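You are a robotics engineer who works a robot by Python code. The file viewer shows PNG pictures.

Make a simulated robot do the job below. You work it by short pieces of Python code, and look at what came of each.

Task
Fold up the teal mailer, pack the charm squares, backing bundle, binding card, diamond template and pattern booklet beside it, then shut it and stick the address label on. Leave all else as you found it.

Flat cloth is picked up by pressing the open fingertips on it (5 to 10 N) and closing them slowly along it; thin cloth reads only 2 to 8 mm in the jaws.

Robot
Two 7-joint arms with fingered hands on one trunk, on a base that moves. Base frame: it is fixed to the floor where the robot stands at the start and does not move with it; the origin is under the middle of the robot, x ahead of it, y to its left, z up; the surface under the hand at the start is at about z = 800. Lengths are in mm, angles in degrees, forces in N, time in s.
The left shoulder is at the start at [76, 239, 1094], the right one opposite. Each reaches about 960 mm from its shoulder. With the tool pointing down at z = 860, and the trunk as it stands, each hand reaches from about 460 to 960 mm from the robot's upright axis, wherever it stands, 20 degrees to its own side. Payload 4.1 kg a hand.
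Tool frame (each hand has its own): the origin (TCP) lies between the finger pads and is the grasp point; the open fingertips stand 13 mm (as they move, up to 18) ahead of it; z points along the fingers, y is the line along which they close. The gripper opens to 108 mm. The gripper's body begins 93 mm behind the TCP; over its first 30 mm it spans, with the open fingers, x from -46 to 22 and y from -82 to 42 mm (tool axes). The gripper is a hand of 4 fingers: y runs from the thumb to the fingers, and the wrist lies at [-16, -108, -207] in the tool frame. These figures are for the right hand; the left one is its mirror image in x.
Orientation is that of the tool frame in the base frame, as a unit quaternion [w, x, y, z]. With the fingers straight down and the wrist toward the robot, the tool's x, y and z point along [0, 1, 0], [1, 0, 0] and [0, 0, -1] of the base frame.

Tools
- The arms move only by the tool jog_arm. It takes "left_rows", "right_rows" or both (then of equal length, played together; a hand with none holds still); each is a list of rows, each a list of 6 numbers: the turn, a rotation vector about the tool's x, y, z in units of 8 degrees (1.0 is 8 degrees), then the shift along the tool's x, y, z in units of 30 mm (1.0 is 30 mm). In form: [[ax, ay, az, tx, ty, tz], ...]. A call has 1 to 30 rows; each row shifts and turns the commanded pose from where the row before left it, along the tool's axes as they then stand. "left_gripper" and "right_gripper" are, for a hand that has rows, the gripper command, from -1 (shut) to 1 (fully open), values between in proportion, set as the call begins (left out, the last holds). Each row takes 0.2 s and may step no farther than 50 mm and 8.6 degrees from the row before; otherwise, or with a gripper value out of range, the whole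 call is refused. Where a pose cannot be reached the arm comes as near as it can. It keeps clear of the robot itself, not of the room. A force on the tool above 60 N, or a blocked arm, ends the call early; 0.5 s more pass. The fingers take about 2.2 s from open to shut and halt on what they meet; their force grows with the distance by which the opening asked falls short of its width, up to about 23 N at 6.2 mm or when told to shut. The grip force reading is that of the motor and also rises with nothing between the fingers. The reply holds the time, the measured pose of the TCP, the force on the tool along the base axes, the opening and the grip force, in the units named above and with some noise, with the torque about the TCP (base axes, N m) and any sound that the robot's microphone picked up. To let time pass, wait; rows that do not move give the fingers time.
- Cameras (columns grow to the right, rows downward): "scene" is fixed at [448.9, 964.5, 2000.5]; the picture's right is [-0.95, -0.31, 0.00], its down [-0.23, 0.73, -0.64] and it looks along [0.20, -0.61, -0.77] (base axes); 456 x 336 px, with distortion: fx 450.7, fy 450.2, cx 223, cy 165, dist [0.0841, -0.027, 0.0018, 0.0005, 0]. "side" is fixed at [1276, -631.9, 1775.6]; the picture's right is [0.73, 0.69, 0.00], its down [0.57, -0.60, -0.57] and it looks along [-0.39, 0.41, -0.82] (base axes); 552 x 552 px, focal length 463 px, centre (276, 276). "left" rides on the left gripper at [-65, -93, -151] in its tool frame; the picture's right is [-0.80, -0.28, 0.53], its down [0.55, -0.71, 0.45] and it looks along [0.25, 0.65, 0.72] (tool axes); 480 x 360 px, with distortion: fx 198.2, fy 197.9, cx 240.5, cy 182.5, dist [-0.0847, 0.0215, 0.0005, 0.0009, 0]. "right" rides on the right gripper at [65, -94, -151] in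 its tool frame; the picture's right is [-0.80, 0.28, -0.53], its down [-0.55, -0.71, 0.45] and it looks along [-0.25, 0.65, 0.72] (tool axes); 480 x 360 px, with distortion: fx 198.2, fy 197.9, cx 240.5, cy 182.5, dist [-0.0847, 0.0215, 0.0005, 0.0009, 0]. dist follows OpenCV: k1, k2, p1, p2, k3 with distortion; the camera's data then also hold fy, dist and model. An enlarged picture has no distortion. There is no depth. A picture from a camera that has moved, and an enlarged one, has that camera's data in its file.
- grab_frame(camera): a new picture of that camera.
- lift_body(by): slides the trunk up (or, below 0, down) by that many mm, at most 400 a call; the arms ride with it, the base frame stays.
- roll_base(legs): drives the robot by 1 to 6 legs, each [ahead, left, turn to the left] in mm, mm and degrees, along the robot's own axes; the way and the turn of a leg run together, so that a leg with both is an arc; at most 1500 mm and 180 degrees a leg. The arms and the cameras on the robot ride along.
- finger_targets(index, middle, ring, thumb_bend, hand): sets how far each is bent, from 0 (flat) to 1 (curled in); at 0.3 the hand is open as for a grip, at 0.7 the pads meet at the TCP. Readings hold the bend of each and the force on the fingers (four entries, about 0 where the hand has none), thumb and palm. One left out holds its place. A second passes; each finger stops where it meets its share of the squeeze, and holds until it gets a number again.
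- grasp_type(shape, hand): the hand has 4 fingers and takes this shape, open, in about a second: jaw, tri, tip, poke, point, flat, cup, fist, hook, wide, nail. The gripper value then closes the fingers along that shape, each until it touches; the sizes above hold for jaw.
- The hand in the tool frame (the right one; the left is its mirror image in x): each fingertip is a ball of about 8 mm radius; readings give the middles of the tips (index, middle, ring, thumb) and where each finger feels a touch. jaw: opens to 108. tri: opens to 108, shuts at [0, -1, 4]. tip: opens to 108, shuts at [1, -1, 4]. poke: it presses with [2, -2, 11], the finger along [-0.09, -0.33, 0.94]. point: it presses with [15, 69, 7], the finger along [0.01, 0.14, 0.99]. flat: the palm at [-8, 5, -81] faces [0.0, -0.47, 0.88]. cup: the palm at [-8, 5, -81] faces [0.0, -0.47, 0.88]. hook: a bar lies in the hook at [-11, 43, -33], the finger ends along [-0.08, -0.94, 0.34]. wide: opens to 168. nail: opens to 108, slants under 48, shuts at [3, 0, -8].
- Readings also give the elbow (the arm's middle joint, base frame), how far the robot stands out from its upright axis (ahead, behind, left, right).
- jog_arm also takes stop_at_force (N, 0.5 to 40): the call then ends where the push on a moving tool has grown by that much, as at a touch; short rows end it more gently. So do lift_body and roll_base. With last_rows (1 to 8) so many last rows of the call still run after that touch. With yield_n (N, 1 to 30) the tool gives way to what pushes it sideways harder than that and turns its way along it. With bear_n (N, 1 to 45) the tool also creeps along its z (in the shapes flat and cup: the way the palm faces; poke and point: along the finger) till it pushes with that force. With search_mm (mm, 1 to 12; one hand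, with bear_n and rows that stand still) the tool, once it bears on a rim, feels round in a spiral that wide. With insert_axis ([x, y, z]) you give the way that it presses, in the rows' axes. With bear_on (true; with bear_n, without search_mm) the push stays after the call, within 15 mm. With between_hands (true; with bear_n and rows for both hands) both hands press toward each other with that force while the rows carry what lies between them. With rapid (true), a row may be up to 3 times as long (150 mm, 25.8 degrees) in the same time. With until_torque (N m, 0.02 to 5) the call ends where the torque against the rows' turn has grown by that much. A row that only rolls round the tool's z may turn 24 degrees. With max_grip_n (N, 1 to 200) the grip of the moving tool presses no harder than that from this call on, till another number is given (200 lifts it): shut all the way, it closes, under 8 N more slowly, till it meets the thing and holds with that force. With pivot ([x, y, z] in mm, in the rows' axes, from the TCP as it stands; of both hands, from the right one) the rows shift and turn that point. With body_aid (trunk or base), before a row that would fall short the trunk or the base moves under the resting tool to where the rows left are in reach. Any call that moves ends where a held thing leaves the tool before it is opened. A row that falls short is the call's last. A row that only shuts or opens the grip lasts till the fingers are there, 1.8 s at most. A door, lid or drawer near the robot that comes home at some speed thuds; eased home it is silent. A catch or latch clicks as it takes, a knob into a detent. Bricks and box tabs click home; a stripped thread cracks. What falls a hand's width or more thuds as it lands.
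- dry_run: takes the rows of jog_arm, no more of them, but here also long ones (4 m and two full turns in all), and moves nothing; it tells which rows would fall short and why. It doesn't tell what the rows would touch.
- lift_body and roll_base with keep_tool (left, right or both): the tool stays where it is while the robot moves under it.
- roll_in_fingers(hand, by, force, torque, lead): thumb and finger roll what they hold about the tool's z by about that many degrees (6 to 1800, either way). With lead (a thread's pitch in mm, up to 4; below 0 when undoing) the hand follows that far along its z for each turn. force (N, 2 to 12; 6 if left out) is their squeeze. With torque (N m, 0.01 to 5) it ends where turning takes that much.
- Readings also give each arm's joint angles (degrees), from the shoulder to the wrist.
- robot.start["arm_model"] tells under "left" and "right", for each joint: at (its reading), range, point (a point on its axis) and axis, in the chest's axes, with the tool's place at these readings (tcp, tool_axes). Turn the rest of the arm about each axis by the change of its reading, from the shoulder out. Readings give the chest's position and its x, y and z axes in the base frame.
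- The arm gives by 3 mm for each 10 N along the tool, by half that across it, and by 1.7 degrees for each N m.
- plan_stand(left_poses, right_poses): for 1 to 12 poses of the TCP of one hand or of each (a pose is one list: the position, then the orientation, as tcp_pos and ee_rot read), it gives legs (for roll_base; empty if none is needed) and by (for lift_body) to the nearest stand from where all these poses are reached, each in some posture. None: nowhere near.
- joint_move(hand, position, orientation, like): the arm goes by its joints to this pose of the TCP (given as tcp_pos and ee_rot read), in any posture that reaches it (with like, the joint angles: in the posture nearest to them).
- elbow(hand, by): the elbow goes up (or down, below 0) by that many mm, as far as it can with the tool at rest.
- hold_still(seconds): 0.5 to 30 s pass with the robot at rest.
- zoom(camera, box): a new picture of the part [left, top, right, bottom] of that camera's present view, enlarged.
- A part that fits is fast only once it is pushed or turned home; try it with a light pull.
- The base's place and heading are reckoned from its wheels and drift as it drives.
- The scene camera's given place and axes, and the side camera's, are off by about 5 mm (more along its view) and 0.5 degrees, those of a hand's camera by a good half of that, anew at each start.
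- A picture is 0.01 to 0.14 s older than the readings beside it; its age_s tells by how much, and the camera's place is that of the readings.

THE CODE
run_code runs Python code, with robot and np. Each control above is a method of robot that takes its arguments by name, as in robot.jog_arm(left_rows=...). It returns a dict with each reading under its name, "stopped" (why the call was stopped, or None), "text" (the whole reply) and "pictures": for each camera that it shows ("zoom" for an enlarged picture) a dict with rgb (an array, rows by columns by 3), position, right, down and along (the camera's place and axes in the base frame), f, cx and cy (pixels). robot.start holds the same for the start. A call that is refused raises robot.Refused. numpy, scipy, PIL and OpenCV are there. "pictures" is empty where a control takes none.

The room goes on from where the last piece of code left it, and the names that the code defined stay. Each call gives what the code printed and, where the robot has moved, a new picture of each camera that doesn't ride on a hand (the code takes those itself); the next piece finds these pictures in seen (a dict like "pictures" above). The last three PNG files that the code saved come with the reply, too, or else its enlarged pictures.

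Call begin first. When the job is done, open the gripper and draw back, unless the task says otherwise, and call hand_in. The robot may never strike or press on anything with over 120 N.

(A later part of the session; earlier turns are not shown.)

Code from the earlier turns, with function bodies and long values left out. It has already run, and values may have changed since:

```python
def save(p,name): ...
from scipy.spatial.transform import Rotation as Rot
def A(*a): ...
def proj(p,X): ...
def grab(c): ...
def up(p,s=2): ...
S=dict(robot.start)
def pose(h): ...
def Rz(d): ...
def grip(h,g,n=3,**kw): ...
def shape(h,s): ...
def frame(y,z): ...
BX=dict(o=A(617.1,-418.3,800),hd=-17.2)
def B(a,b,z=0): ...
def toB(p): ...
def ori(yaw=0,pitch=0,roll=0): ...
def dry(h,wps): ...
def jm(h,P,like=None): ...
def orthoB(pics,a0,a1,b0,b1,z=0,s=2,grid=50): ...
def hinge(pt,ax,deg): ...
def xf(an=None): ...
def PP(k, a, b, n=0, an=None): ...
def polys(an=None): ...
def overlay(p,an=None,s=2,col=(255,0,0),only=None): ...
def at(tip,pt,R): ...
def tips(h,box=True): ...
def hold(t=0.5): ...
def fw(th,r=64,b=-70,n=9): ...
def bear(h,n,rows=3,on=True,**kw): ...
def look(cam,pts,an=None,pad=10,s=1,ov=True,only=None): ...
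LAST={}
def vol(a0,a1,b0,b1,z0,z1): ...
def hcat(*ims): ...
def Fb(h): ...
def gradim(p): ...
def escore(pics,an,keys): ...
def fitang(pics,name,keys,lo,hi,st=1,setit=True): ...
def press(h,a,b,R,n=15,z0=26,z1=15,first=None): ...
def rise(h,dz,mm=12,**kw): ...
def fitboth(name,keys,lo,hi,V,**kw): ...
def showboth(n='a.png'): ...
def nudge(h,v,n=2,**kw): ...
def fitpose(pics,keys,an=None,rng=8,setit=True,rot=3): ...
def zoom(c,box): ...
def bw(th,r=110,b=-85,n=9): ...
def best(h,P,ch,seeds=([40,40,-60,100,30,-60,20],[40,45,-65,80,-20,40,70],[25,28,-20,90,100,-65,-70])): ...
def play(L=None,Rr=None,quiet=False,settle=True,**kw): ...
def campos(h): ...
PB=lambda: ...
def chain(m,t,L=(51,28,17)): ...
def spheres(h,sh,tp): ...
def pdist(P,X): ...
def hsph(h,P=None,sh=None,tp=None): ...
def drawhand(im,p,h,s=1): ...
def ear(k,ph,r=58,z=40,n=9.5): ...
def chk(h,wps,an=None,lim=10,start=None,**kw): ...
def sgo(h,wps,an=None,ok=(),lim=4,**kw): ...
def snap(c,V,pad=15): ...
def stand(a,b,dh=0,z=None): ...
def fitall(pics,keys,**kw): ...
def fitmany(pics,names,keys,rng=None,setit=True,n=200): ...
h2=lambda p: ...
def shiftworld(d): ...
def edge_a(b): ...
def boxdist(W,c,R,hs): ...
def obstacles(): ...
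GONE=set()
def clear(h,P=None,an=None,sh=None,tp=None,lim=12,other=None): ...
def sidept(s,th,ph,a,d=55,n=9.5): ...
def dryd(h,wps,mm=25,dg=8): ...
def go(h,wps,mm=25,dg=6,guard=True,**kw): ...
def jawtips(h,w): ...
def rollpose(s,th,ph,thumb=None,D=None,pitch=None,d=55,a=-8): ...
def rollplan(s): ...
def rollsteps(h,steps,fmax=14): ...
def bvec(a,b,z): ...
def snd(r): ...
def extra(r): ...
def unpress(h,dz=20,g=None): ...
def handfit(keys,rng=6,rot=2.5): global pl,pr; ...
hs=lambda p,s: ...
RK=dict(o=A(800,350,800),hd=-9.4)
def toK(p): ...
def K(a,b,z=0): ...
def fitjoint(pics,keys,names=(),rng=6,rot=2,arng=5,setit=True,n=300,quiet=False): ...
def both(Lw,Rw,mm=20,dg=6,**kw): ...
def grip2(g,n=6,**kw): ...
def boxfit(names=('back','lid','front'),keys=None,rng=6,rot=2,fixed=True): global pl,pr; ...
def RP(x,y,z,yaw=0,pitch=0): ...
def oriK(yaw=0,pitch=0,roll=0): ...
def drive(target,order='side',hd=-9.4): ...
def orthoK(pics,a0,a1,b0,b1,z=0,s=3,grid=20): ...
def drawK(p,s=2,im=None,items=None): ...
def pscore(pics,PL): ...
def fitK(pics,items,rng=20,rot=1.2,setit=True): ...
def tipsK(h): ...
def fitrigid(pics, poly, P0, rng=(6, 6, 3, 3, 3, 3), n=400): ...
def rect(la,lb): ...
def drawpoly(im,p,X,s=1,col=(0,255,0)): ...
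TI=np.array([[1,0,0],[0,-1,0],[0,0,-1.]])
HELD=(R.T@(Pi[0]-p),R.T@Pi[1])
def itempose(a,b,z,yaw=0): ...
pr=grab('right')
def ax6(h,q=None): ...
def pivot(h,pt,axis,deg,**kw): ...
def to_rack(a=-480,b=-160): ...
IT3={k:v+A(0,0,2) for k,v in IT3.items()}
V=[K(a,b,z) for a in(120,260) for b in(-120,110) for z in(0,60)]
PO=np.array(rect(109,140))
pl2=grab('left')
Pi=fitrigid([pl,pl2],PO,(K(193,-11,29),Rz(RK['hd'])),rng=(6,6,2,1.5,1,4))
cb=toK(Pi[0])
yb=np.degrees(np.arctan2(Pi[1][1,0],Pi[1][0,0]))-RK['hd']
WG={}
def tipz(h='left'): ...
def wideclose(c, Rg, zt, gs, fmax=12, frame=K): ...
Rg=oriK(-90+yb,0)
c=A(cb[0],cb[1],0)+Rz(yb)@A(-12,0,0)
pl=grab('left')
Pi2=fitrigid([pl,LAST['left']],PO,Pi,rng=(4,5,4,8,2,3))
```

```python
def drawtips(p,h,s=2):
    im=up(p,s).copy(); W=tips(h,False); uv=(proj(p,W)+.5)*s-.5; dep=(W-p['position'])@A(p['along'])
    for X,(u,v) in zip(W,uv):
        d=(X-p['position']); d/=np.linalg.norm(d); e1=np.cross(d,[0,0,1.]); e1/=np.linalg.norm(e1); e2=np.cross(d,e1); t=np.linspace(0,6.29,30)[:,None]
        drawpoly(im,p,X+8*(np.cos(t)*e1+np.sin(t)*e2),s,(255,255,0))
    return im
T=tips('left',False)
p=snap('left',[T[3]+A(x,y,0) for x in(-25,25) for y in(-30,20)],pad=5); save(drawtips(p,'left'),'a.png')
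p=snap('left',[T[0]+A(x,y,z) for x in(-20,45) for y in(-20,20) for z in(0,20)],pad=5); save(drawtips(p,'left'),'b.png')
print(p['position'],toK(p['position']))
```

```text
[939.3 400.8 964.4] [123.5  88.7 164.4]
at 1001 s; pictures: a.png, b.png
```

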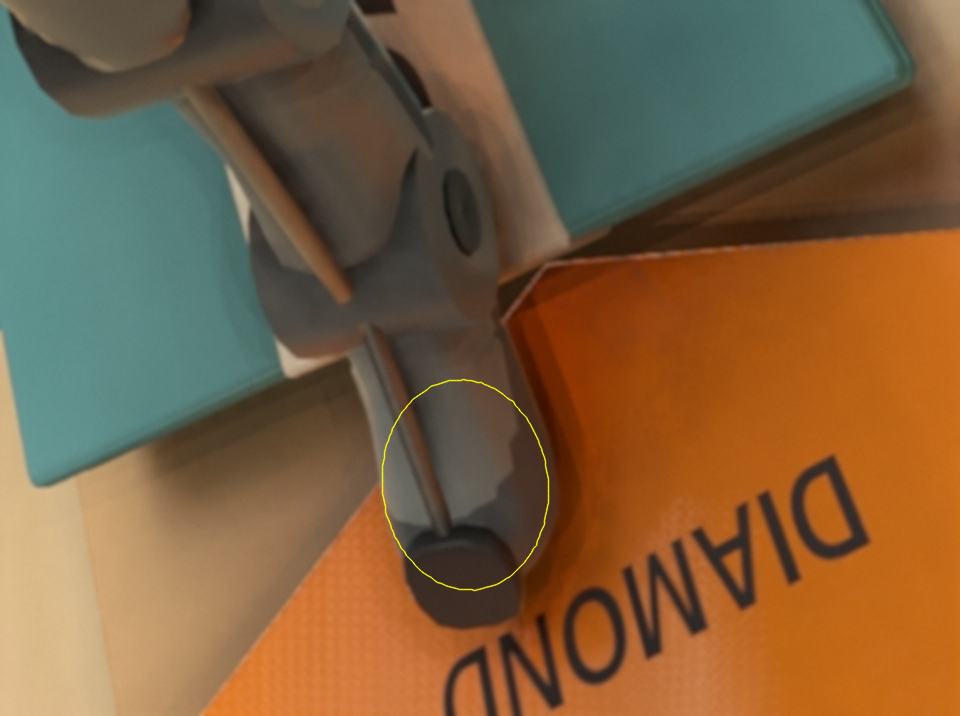

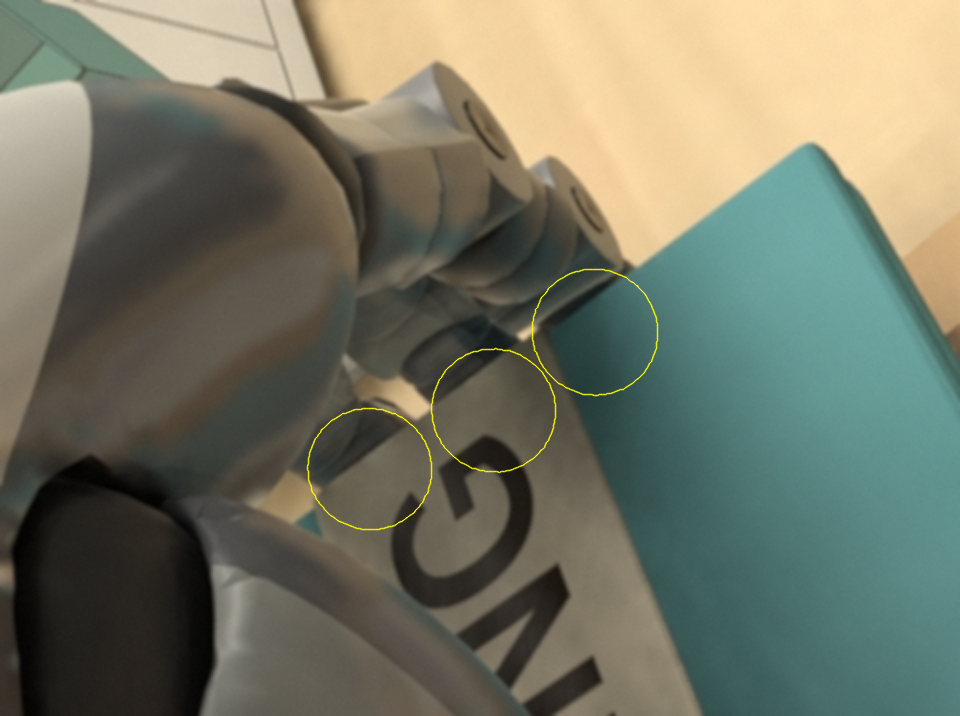

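```python
Rg=oriK(-90+yb,5.5); TH=A(S['left_fingertips'][3]); t0=tipsK('left')[3]
go('left',at(TH,K(t0[0],t0[1]-1,25),Rg),mm=2,dg=1.5,quiet=True); print(tipsK('left'),S['left_finger forces'])
pc,_=pose('left'); z0=tipz()
def wideclose(pc,Rg,z0,gs,fmax=12):
    for g in gs:
        zz=np.interp(g,[.4,.6,.65,.7,.75,.8,.85,.9,1],[.7,-4.6,-5.4,-6.8,-9,-11.2,-12.4,-14.8,-17.5])
        go('left',(pc-Rg[:,2]*(zz-z0),Rg),mm=1.2,quiet=True,guard=False,settle=False); grip('left',g,3,max_grip_n=fmax)
        t=tipsK('left'); print(g,S['left_gripper_width'],S['left_finger forces'],t[1,1:],t[3,1:],S.get('left_touch') if max(S['left_finger forces'])>.5 else '')
        f=S['left_finger forces']
        if f[4]>1.5 and sum(f[:3])>1.5: return True
    return False
ok=wideclose(pc,Rg,z0,(0.8,0.75,0.7,0.66,0.62))
save(drawtips(snap('left',V),'left'),'a.png'); save(look('side',V,ov=False),'b.png')
```

```text
[[168.8 -95.2  41.6]
 [186.1 -96.5  41.3]
 [204.2 -98.8  44.8]
 [197.9  76.   26.5]] [0.0, 0.1, 0.0, 0.1, 0.4, 0.0]
0.8 150.4 [0.0, 0.1, 0.1, 0.0, 0.1, 0.0] [-94.6  40.6] [70.6 24.8] 
0.75 148.6 [0.1, 0.1, 0.0, 0.0, 0.8, 0.0] [-90.5  44.5] [65.6 25. ] [None, None, None, [7.4, -62.8, -13.0]]
  !! stopped in row 1 (left hand): the held thing left the tool; the commanded pose is now the measured one []
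0.7 143.4 [0.0, 0.4, 0.0, 0.1, 0.0, 0.0] [-89.6  41.5] [68.6 25.6] 
0.66 139.3 [0.1, 0.6, 0.1, 0.0, 0.0, 0.1] [-89.4  40.5] [65.9 26.2] [None, [10.2, 76.3, 0.3], None, None]
0.62 137.2 [0.1, 0.1, 0.1, 0.1, 0.1, 0.1] [-87.9  43.3] [64.1 27.8]
at 1011 s; pictures: scene, side, a.png, b.png
```

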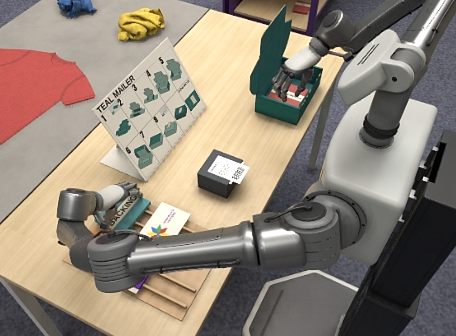

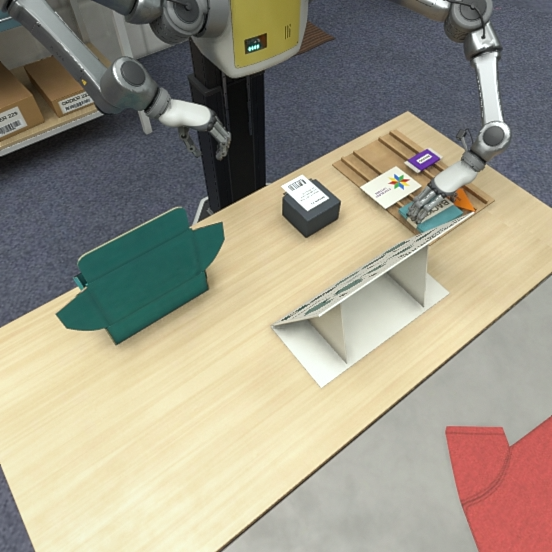

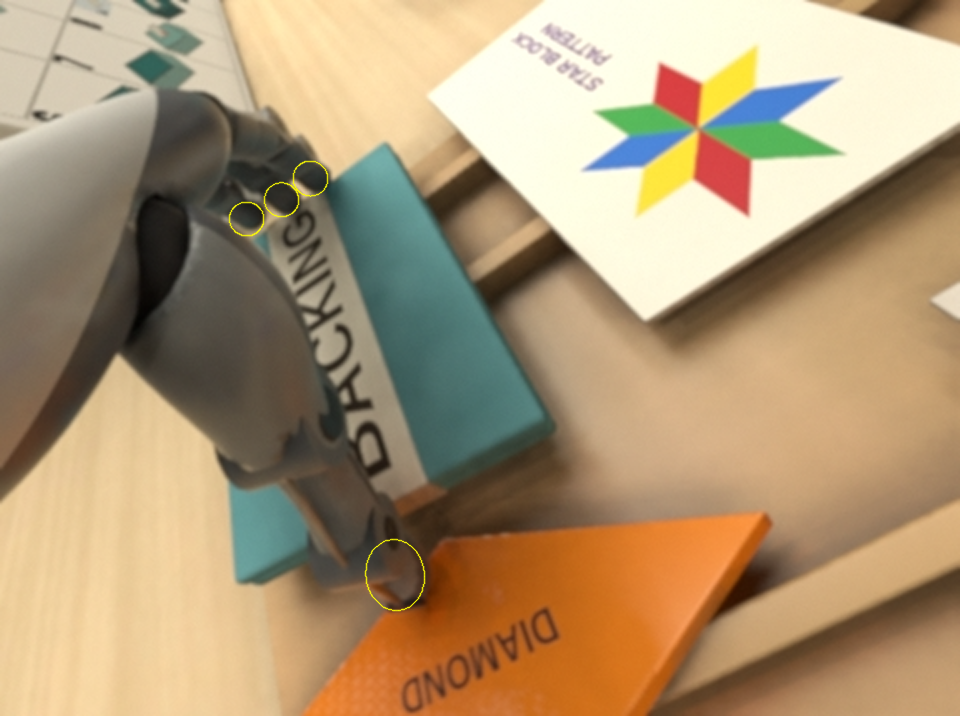

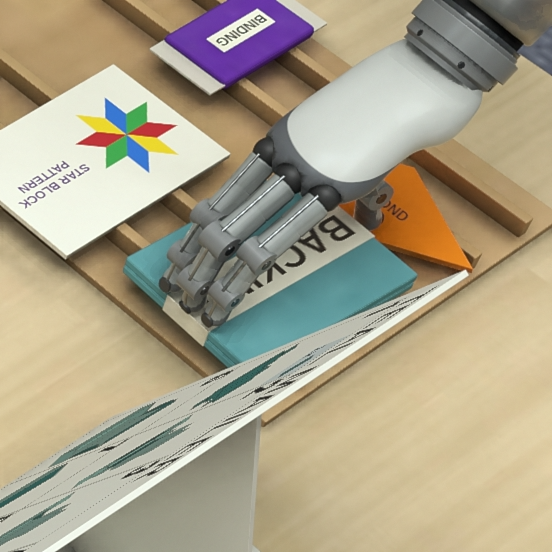

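```python
rise('left',70,mm=10,quiet=True); grip('left',0.48,3,max_grip_n=200)
print(ax6('left'))
go('left',[(K(150,0,130),oriK(-45,0)),(K(170,-10,110),oriK(0,0))],quiet=False); pl=grab('left')
RK['o']=K(-1,-3,0)
fitK([pl],['di','bk','bi'],rng=4,rot=.6)
Pi=fitrigid([pl],PO,(K(193,-24,30),Rz(RK['hd']-4)),rng=(8,8,1,.5,.5,5))
cb=toK(Pi[0]); yb=np.degrees(np.arctan2(Pi[1][1,0],Pi[1][0,0]))-RK['hd']; print(cb,yb,S['left_fingertips'])
save(drawpoly(drawK(pl,2,items=['di','bk','bi']),pl,Pi[0]+PO@Pi[1].T,2,col=(255,0,0)),'a.png')
```

```text
([-0.09, 0.74, -0.67], array([269.6, 873.5, 299.6]), array([   1.1, 1028.3,  428.3]))
L box [234.4 749.5 109.7] Fb [0.2 0.  1. ] w 124.0 j [105, 47, -140, 114, 26, -40, 132] err 1.4mm 0.3deg
[801.8 333.8 800. ] -9.45 0.29
fit [ 0.5  2.2  0.4  0.  -0.4  0.3] 0.8
[193.7 -21.9  30.4] -3.710156509602429 [[-8.2, 69.7, -1.4], [10.7, 69.8, -0.1], [27.0, 70.9, -3.6], [8.9, -69.0, -3.9]]
at 1019 s; pictures: scene, side, a.png
```

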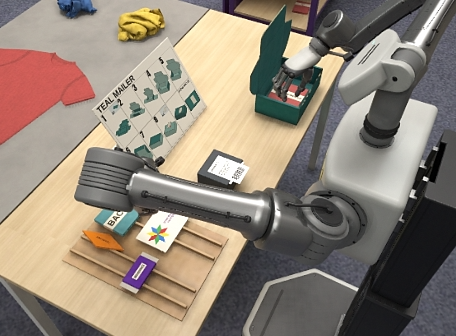

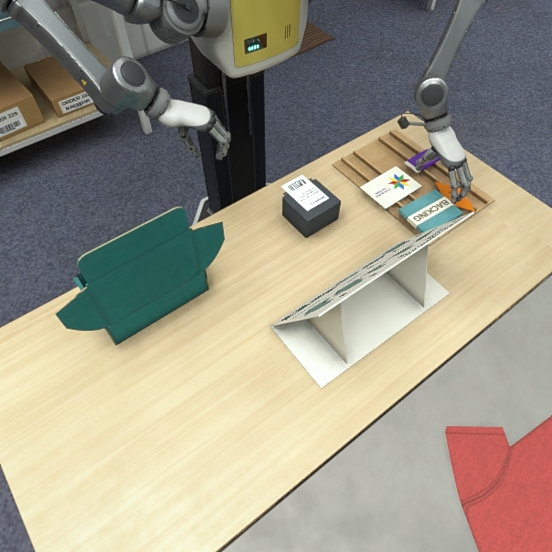

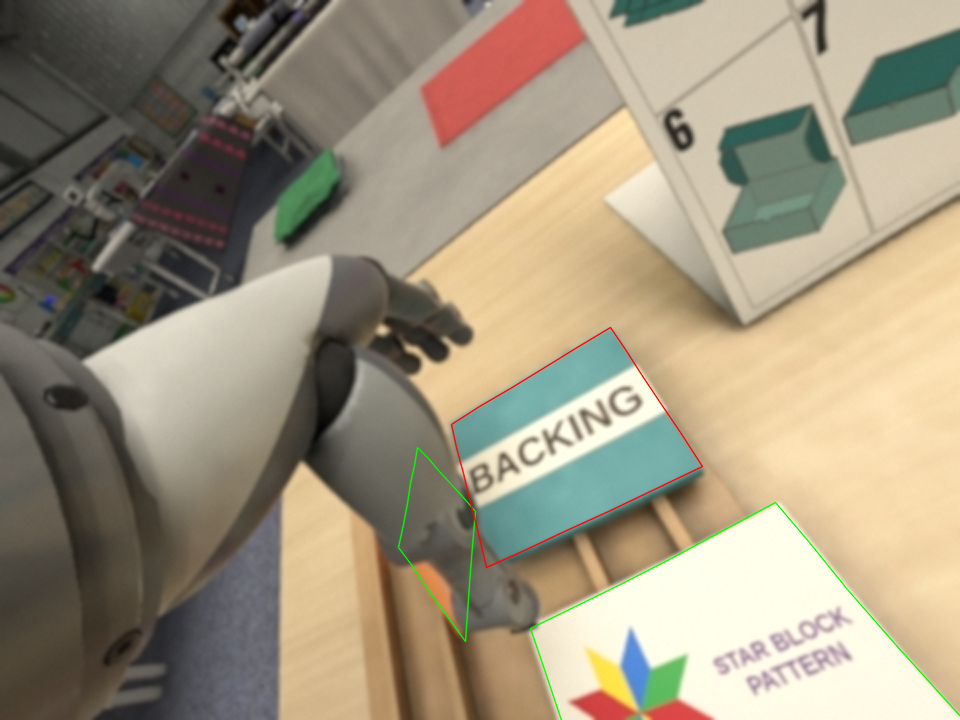

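```python
Rg=oriK(yb,0); P=(K(192,-34,30),Rg)
go('left',(K(192,-34,62),Rg),mm=12,quiet=True)
go('left',P,mm=4,stop_at_force=5,guard=False,quiet=True); go('left',P,mm=2,quiet=True,guard=False); print(tipsK('left'),S['left_finger forces'])
if max(S['left_finger forces'])<.6:
    r=grip('left',-1,6,max_grip_n=14); print(S['left_gripper_width'],S['left_finger forces'],S['left_contact_force'],S.get('left_touch'),S['left_fingertips'])
    if S['left_gripper_width']>100:
        rise('left',20,mm=4,quiet=True); print(S['left_gripper_width'],S['left_finger forces'],S['left_mean force'],S.get('left_touch'))
save(drawtips(snap('left',V),'left'),'a.png'); save(look('side',V,ov=False),'b.png')
```

```text
[[261.  -47.   32.8]
 [262.4 -28.1  31.6]
 [264.6 -11.9  35.2]
 [123.8 -20.2  34.9]] [0.0, 0.0, 0.0, 0.0, 0.0, 0.1]
104.1 [8.7, 3.3, 1.7, 0.0, 15.5, 0.0] [-1.4, 0.8, 1.9] [[-9.3, 52.8, -3.1], [9.8, 52.8, 5.2], [26.6, 52.8, 1.1], [6.5, -57.1, -2.1]] [[-7.9, 60.3, 4.0], [9.9, 59.0, 5.3], [26.2, 59.1, 1.2], [8.3, -63.1, 0.4]]
104.0 [8.8, 3.7, 1.8, 0.0, 14.5, 0.0] [-0.02, -0.26, -1.16] [[-8.6, 53.9, -2.3], [10.2, 53.7, 3.3], [27.0, 54.6, 0.9], [6.7, -55.9, -1.1]]
at 1030 s; pictures: scene, side, a.png, b.png
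```

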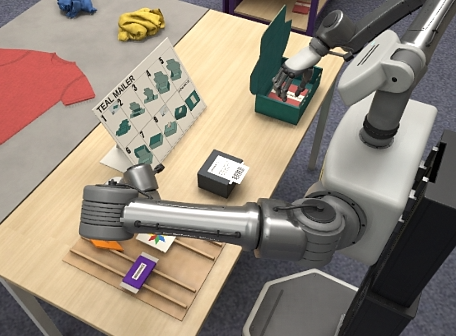

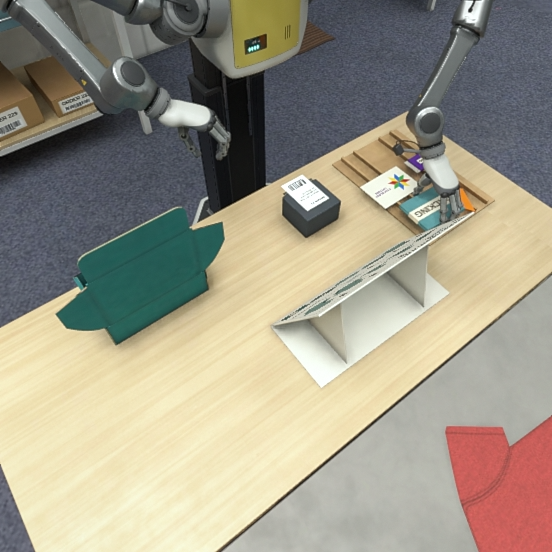

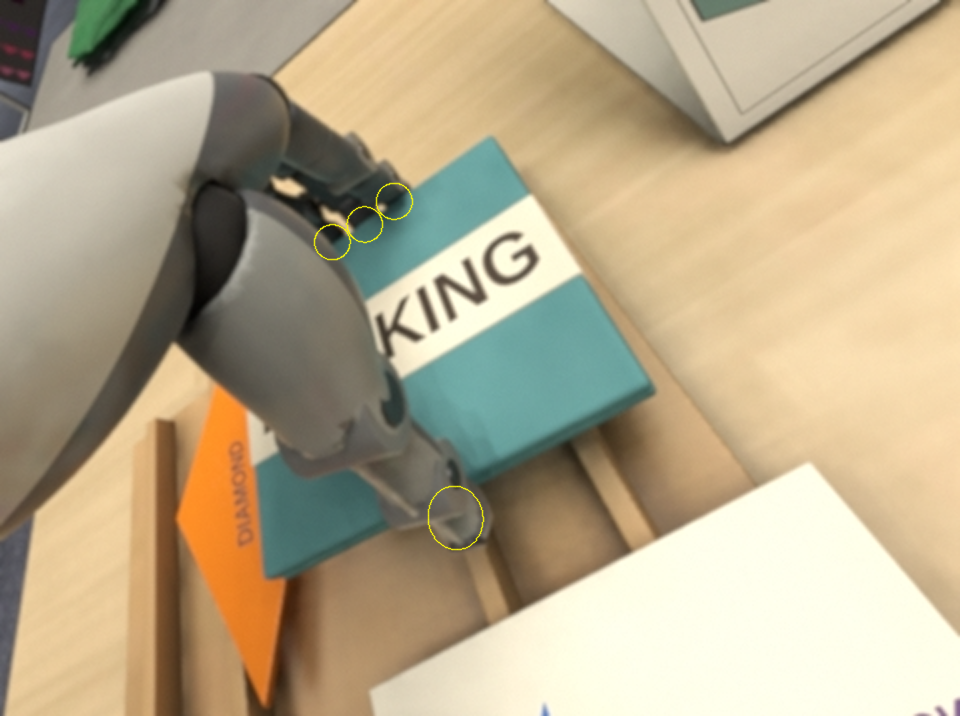

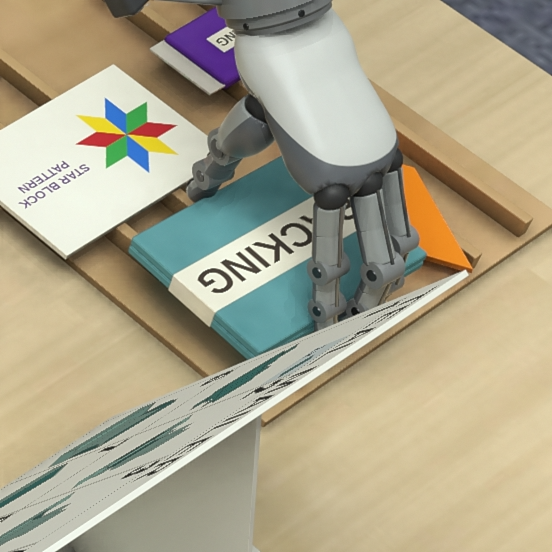

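```python
GONE.add('ba')
def to_box(carry):
    rise('left',100,mm=12,quiet=True)
    go('left',carry(),mm=18,dg=4,quiet=True); print(S['left_gripper_width'],S['left_finger forces'])
    drive(B(-590,-40),order='back')
to_box(lambda:RP(500,170,1020,-15,0))
go('left',(B(-50,130,170),ori(-30,0)),mm=18,dg=4,quiet=True); go('right',(B(-50,-200,170),ori(68,0)),quiet=True)
boxfit(names=(),rng=14,rot=2.5,fixed=False); print(S['left_gripper_width'],S['left_finger forces'])
def heldfit(PO,p0,R0=None,rng=(6,6,3,3,3,4)):
    global HELD
    p,R=pose('left'); R0=TI@Rz(90) if R0 is None else R0
    Pi=fitrigid([pl,pr],PO,(p+R@A(p0),R@R0),rng=rng); HELD=(R.T@(Pi[0]-p),R.T@Pi[1]); print(HELD[0],np.degrees(Rot.from_matrix(R0.T@HELD[1]).as_rotvec()))
    save(hcat(drawpoly(overlay(pl,s=1),pl,Pi[0]+PO@Pi[1].T),drawpoly(overlay(pr,s=1),pr,Pi[0]+PO@Pi[1].T)),'a.png')
R0=np.array([[0,1,0],[1,0,0],[0,0,-1.]])
heldfit(PO,(12,-1,-3),R0)
for z in (130,60,30):
    P=itempose(0,-5,z); print(z,toB(P[0]),clear('left',P,lim=15))
```

```text
103.7 [10.0, 3.2, 1.7, 0.0, 15.0, 0.0]
[38.7, -326.6, -8.5]
(array([ 607.9, -401.4,  800. ]), -10.2, {}, 0.41)
103.6 [8.2, 3.8, 1.5, 0.0, 13.7, 0.1]
fit [ 0.  -1.1 -0.4  1.7  0.5  1.2] 0.77
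[10.9 -1.  -2.6] [1.7 0.5 1.2]
130 [  0.8 -16.  127.7] ['lid:ring2 11']
60 [  0.8 -16.   57.7] ['front:th3 13', 'back:ring2 11', 'lid:ring2 12']
30 [  0.8 -16.   27.7] ['floor:mid3 13', 'front:th3 13', 'back:ring2 10']
at 1049 s; pictures: scene, side, a.png
```

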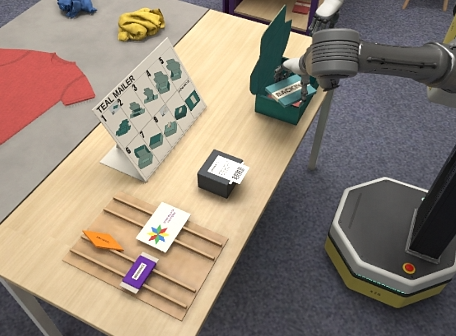

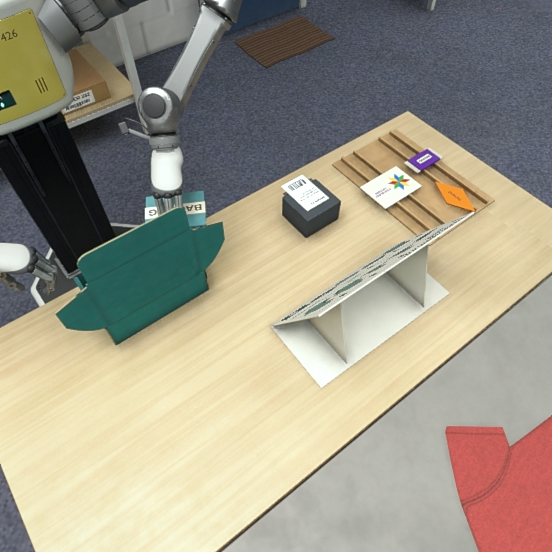

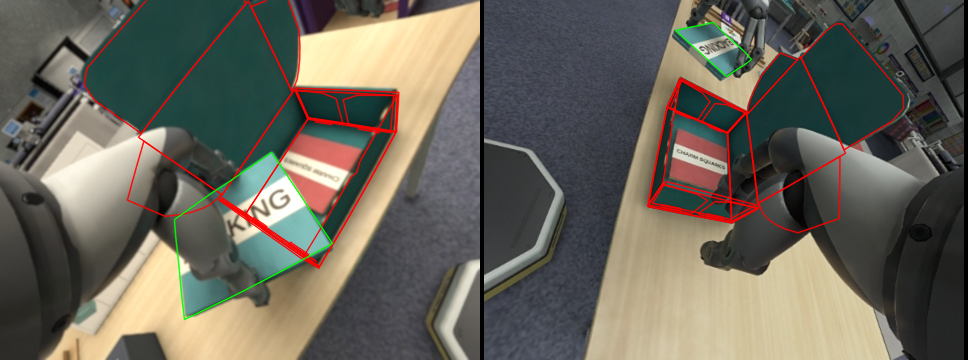

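```python
go('left',[itempose(-5,40,160),itempose(1,-5,125)],mm=14,dg=4,quiet=True); go('left',itempose(1,-5,105),mm=8)
go('left',itempose(1,-5,50),mm=6,stop_at_force=5,guard=False)
r=go('left',itempose(1,-5,20),mm=2.5,stop_at_force=4,guard=False); print(tips('left'),S['left_finger forces'])
if toB(pose('left')[0])[2]<40:
    r=grip('left',0.40,4,max_grip_n=200); print(S['left_finger forces'],S['left_gripper_width'])
    rise('left',100,mm=8,quiet=True,stop_at_force=6,guard=False)
    go('left',(B(-40,130,180),ori(-70,0)),quiet=True)
    boxfit(names=(),rng=6,rot=2,fixed=False)
    Pi=fitrigid([pl,pr],PO,(B(1,-5,27),Rz(BX['hd'])),rng=(8,8,3,.5,.5,4)); print(toB(Pi[0]))
    save(hcat(drawpoly(pl['rgb'].copy(),pl,Pi[0]+PO@Pi[1].T),drawpoly(pr['rgb'].copy(),pr,Pi[0]+PO@Pi[1].T)),'a.png')
```

```text
L box [  1.5 -15.2 102. ] Fb [0.8 0.3 0.5] w 104.3 j [97, 33, -120, 120, 34, -62, 131] err 1.1mm 0.5deg
L box [  2.6 -16.7  47.4] Fb [-0.1  0.7 -0.8] w 104.3 j [92, 30, -121, 115, 29, -63, 132] err 1.2mm 0.5deg
  !! stopped in row 10 (left hand): the force on the tool changed by as much as was asked; the commanded pose now lies on the row's line, as far along as the tool got []
L box [  2.6 -14.8  28.3] Fb [-0.6  0.1  0.1] w 104.6 j [89, 29, -121, 113, 28, -62, 132] err 10.7mm 0.3deg
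[[ 64.  -24.4  24.9]
 [ 61.   -6.5  23.4]
 [ 62.6  12.   26.6]
 [-60.3  -5.5  27.2]] [7.6, 4.1, 1.8, 0.1, 14.2, 0.1]
[0.0, 0.0, 0.1, 0.0, 0.0, 0.0] 117.5
(array([ 606.4, -402.1,  800. ]), -10.04, {}, 0.45)
fit [ 0.6  3.8  4.6 -0.1 -0.3 -0.9] 0.91
[ 1.6 -1.2 31.6]
at 1072 s; pictures: scene, side, a.png
```

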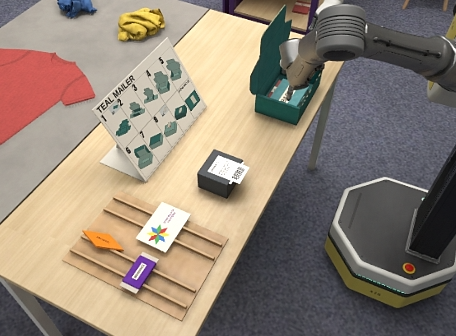

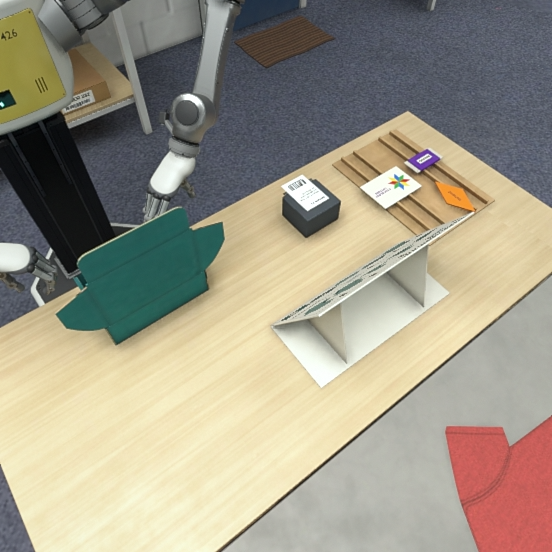

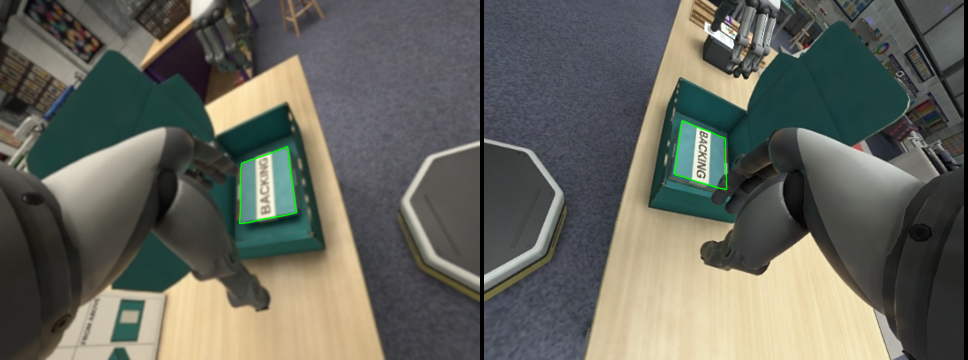

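```python
to_rack(-520,-90)
shape('left','tri'); grip('left',0.42,4); print(S['left_fingertips'],S['left_gripper_width'])
go('left',(K(90,150,140),oriK(-60,-5)),quiet=True); pl2=grab('left')
go('left',(K(25,160,110),oriK(-10,0)),quiet=True); pl=grab('left')
fitK([pl,pl2],['di','bk','bi'],rng=12,rot=1.5)
save(hcat(drawK(pl,1),drawK(pl2,1)),'a.png')
```

```text
[266.8, 305.5, -8.2]
[[-8.4, 45.9, 4.5], [10.3, 46.3, 3.5], [27.1, -8.1, -58.8], [4.7, -45.8, 2.5]] 76.6
[806.5 328.7 800. ] -10.72 0.74
at 1091 s; pictures: scene, side, a.png
```

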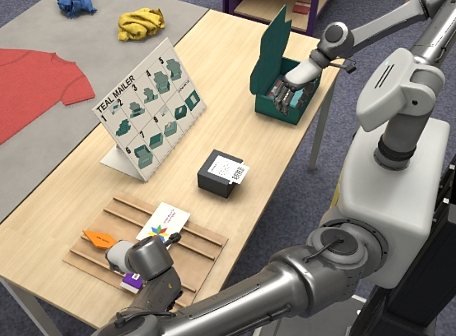

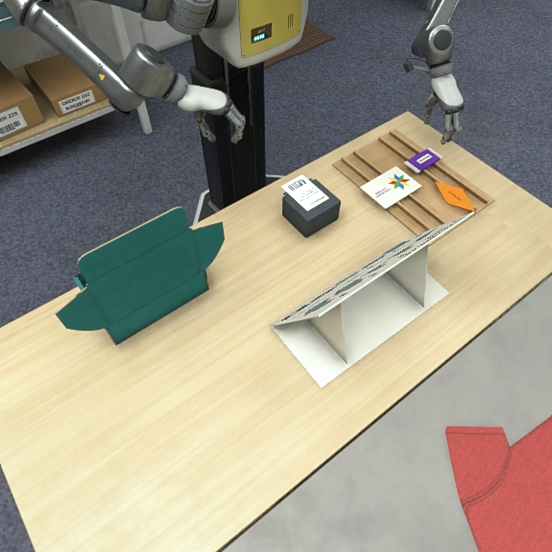

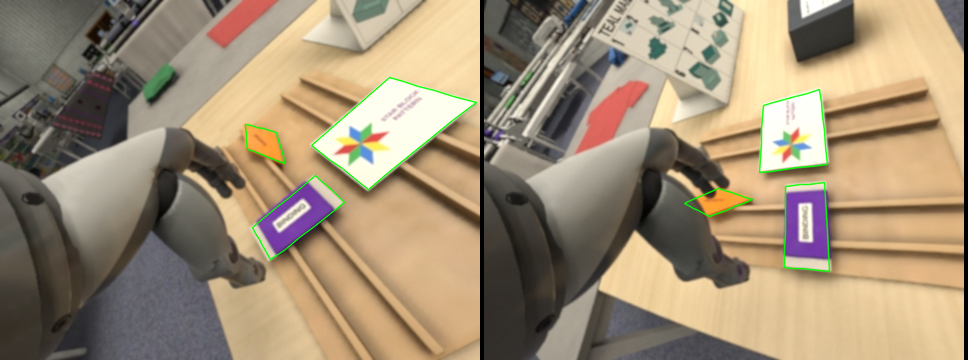

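```python
import inspect
print(IT3)
print(toK(pose('left')[0]), tipsK('left'))
```

```text
{'ch': array([[-147.2,  -50.4,   37.5],
       [-148.8,   74.1,   13.9],
       [ -22.4,   75.3,   12.1],
       [ -21.1,  -49.8,   36.3]]), 'bk': array([[   0.3, -107.1,   20.3],
       [   0. ,   41.4,   20.4],
       [ 104.4,   41.6,   19.8],
       [ 105. , -106.8,   20.8]]), 'ba': array([[ 139.7, -103.2,   28.4],
       [ 137.9,   37.2,   29.3],
       [ 246.6,   38. ,   28.6],
       [ 248.4, -102.4,   27.7]]), 'bi': array([[  4.7,  70.7,  22. ],
       [  4.8, 185. ,  21. ],
       [ 59.2, 186. ,  20.4],
       [ 58.9,  70.8,  21.6]]), 'bt': array([[ 24.3, 102.5,  26.6],
       [ 24.5, 154.2,  26.7]]), 'di': array([[113.2,  88.5,  17.3],
       [187.5, 119.1,  26.7],
       [262.8,  88.4,  17.3],
       [190.1,  58.6,   8.2]]), 'rail': array([[-132.5,  102.7,   18.1]]), 'board': array([[-136.4,  -87. ,    8. ]])}
[ 15.2 163.2 109.8] [[ 59.4 148.3 105.3]
 [ 62.5 166.7 106.4]
 [ 11.1 191.1 168.6]
 [-29.4 174.5 107.3]]
at 1091 s; pictures: none, as the robot has not moved
```

```python
go('left',(K(32,127,70),oriK(0,0)),mm=12,dg=4,quiet=True)
print(tipsK('left'))
pl=grab('left')
im=drawK(pl,2); im=drawtips(im,pl,'left') if False else im
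save(im,'a.png')
V=[K(a,b,z) for a in(-40,120) for b in (30,220) for z in (0,120)]
save(hcat(look('scene',V,ov=False),look('side',V,ov=False)),'b.png')
```

```text
[[ 77.5 120.   66.7]
 [ 77.9 138.7  67.7]
 [ 23.4 155.4 130. ]
 [-14.2 133.3  68.5]]
at 1093 s; pictures: scene, side, a.png, b.png
```

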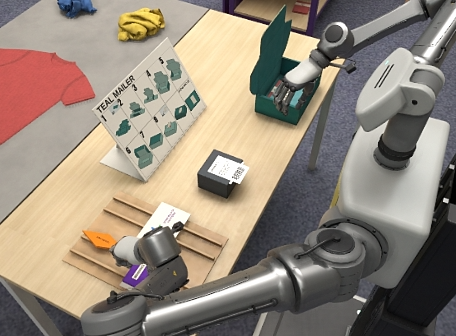

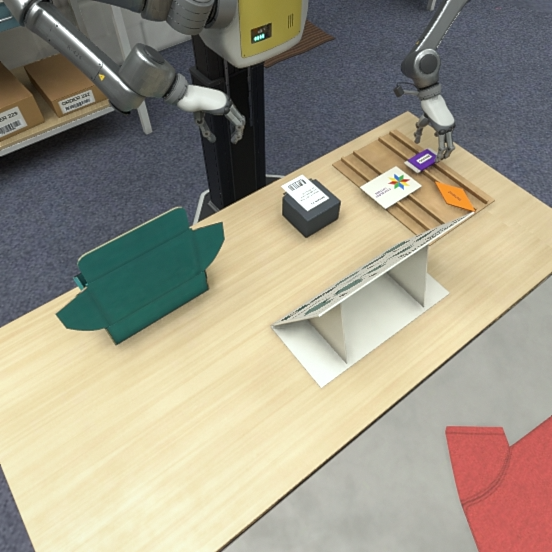

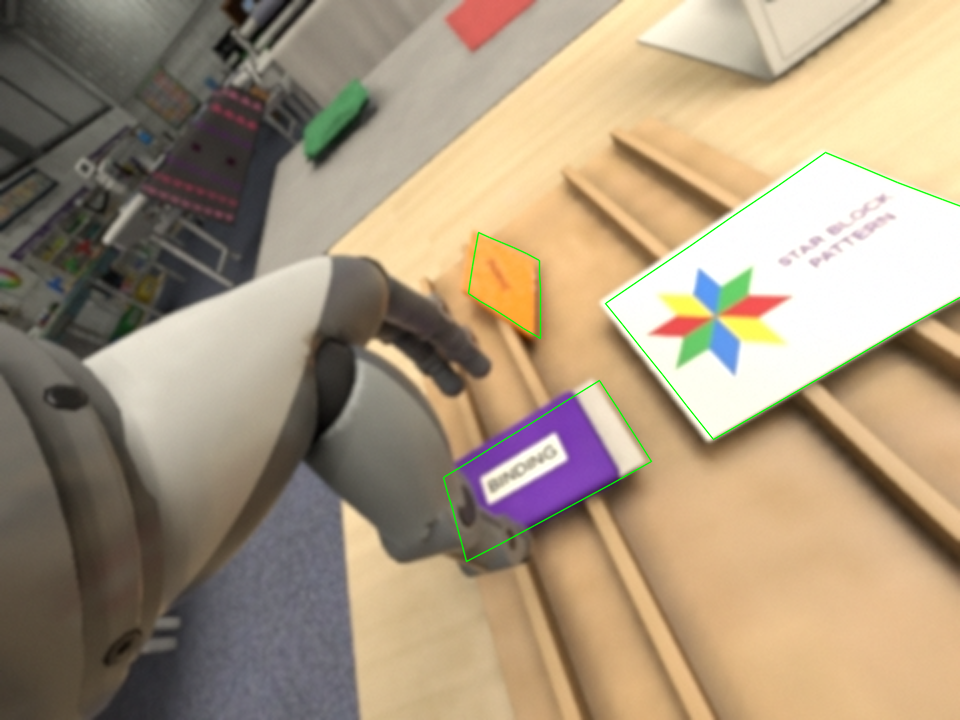

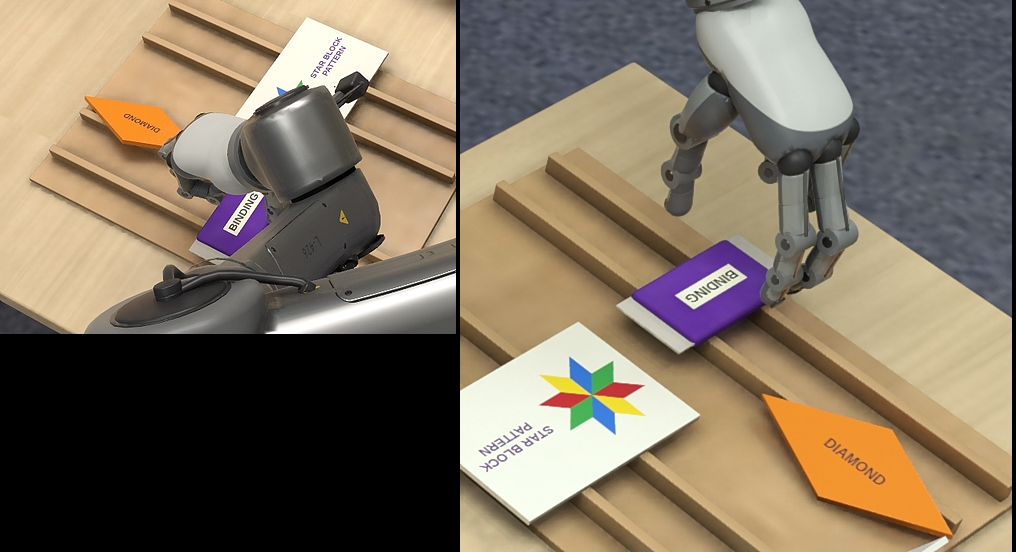

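```python
r=go('left',(K(32,123.5,28.5),oriK(0,0)),mm=6,stop_at_force=3,quiet=True)
print(r['stopped'],toK(pose('left')[0]),tipsK('left'))
pl=grab('left'); a=drawK(pl,2)
grip('left',-1,9,max_grip_n=13)
print(S['left_gripper_width'],S['left_finger forces'],tipsK('left'),Fb('left'))
pl=grab('left'); save(hcat(a,drawK(pl,2)),'a.png')
save(hcat(look('scene',V,ov=False),look('side',V,ov=False)),'b.png')
```

```text
None [ 33.1 123.5  28.8] [[ 79.2 114.   24.6]
 [ 79.4 133.8  25. ]
 [ 25.4 150.6  87.6]
 [-12.7 128.2  26.6]]
52.1 [8.6, 6.4, 0.0, 0.0, 11.9, 0.1] [[ 68.  114.6  25.5]
 [ 67.5 132.9  25.1]
 [ 29.5 150.8  99.9]
 [ -0.1 126.8  27. ]] [1.4 2.5 0.7]
at 1098 s; pictures: scene, side, a.png, b.png
```

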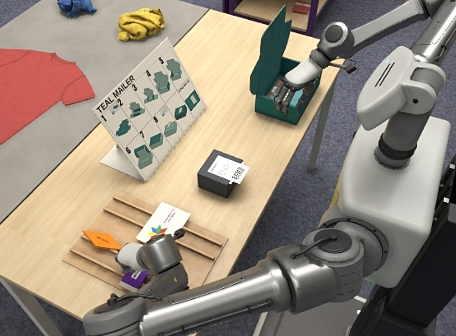

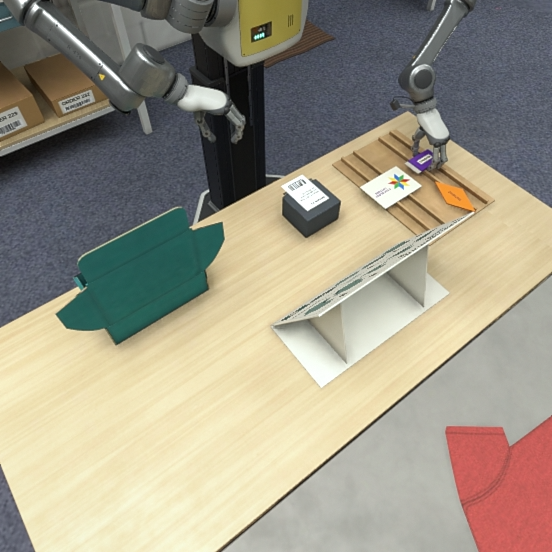

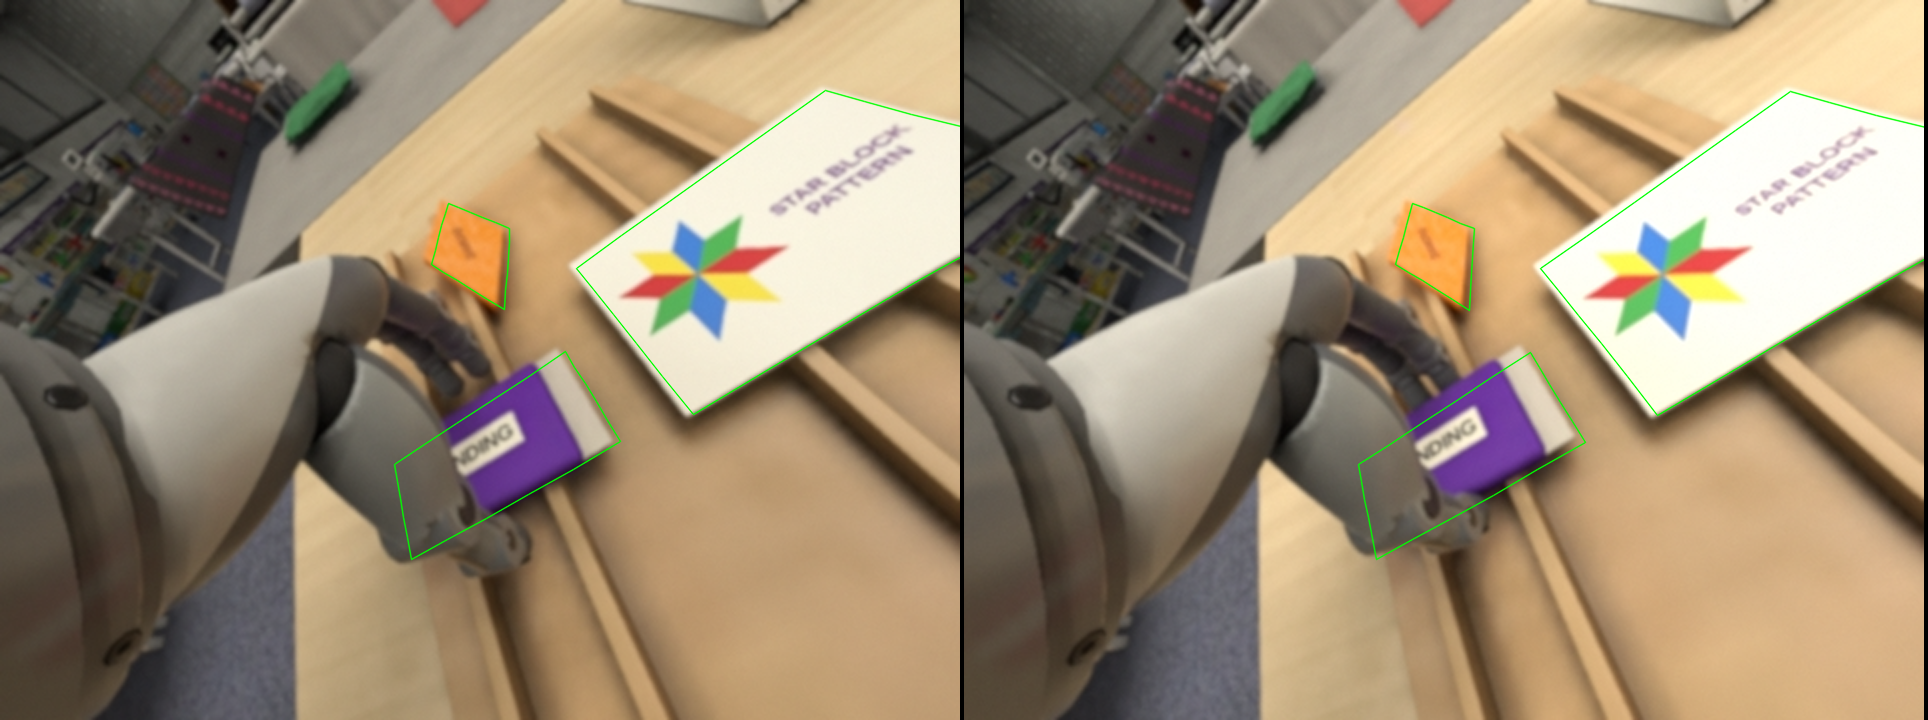

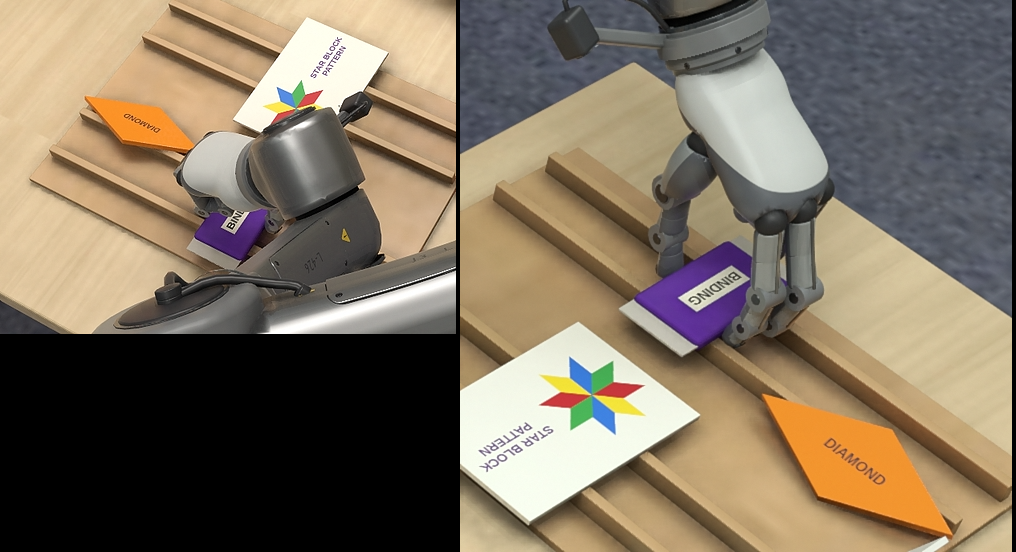

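```python
rise('left',40,mm=6,quiet=True)
print(S['left_gripper_width'],S['left_finger forces'],tipsK('left'))
pl=grab('left'); save(up(pl,2),'a.png')
save(hcat(look('scene',V,ov=False),look('side',V,ov=False)),'b.png')
```

```text
50.7 [6.3, 6.2, 0.0, 0.0, 12.3, 0.0] [[ 64.4 114.5  63. ]
 [ 64.4 132.   63.6]
 [ 28.  151.2 138.4]
 [ -3.8 127.2  65.3]]
at 1101 s; pictures: scene, side, a.png, b.png
```

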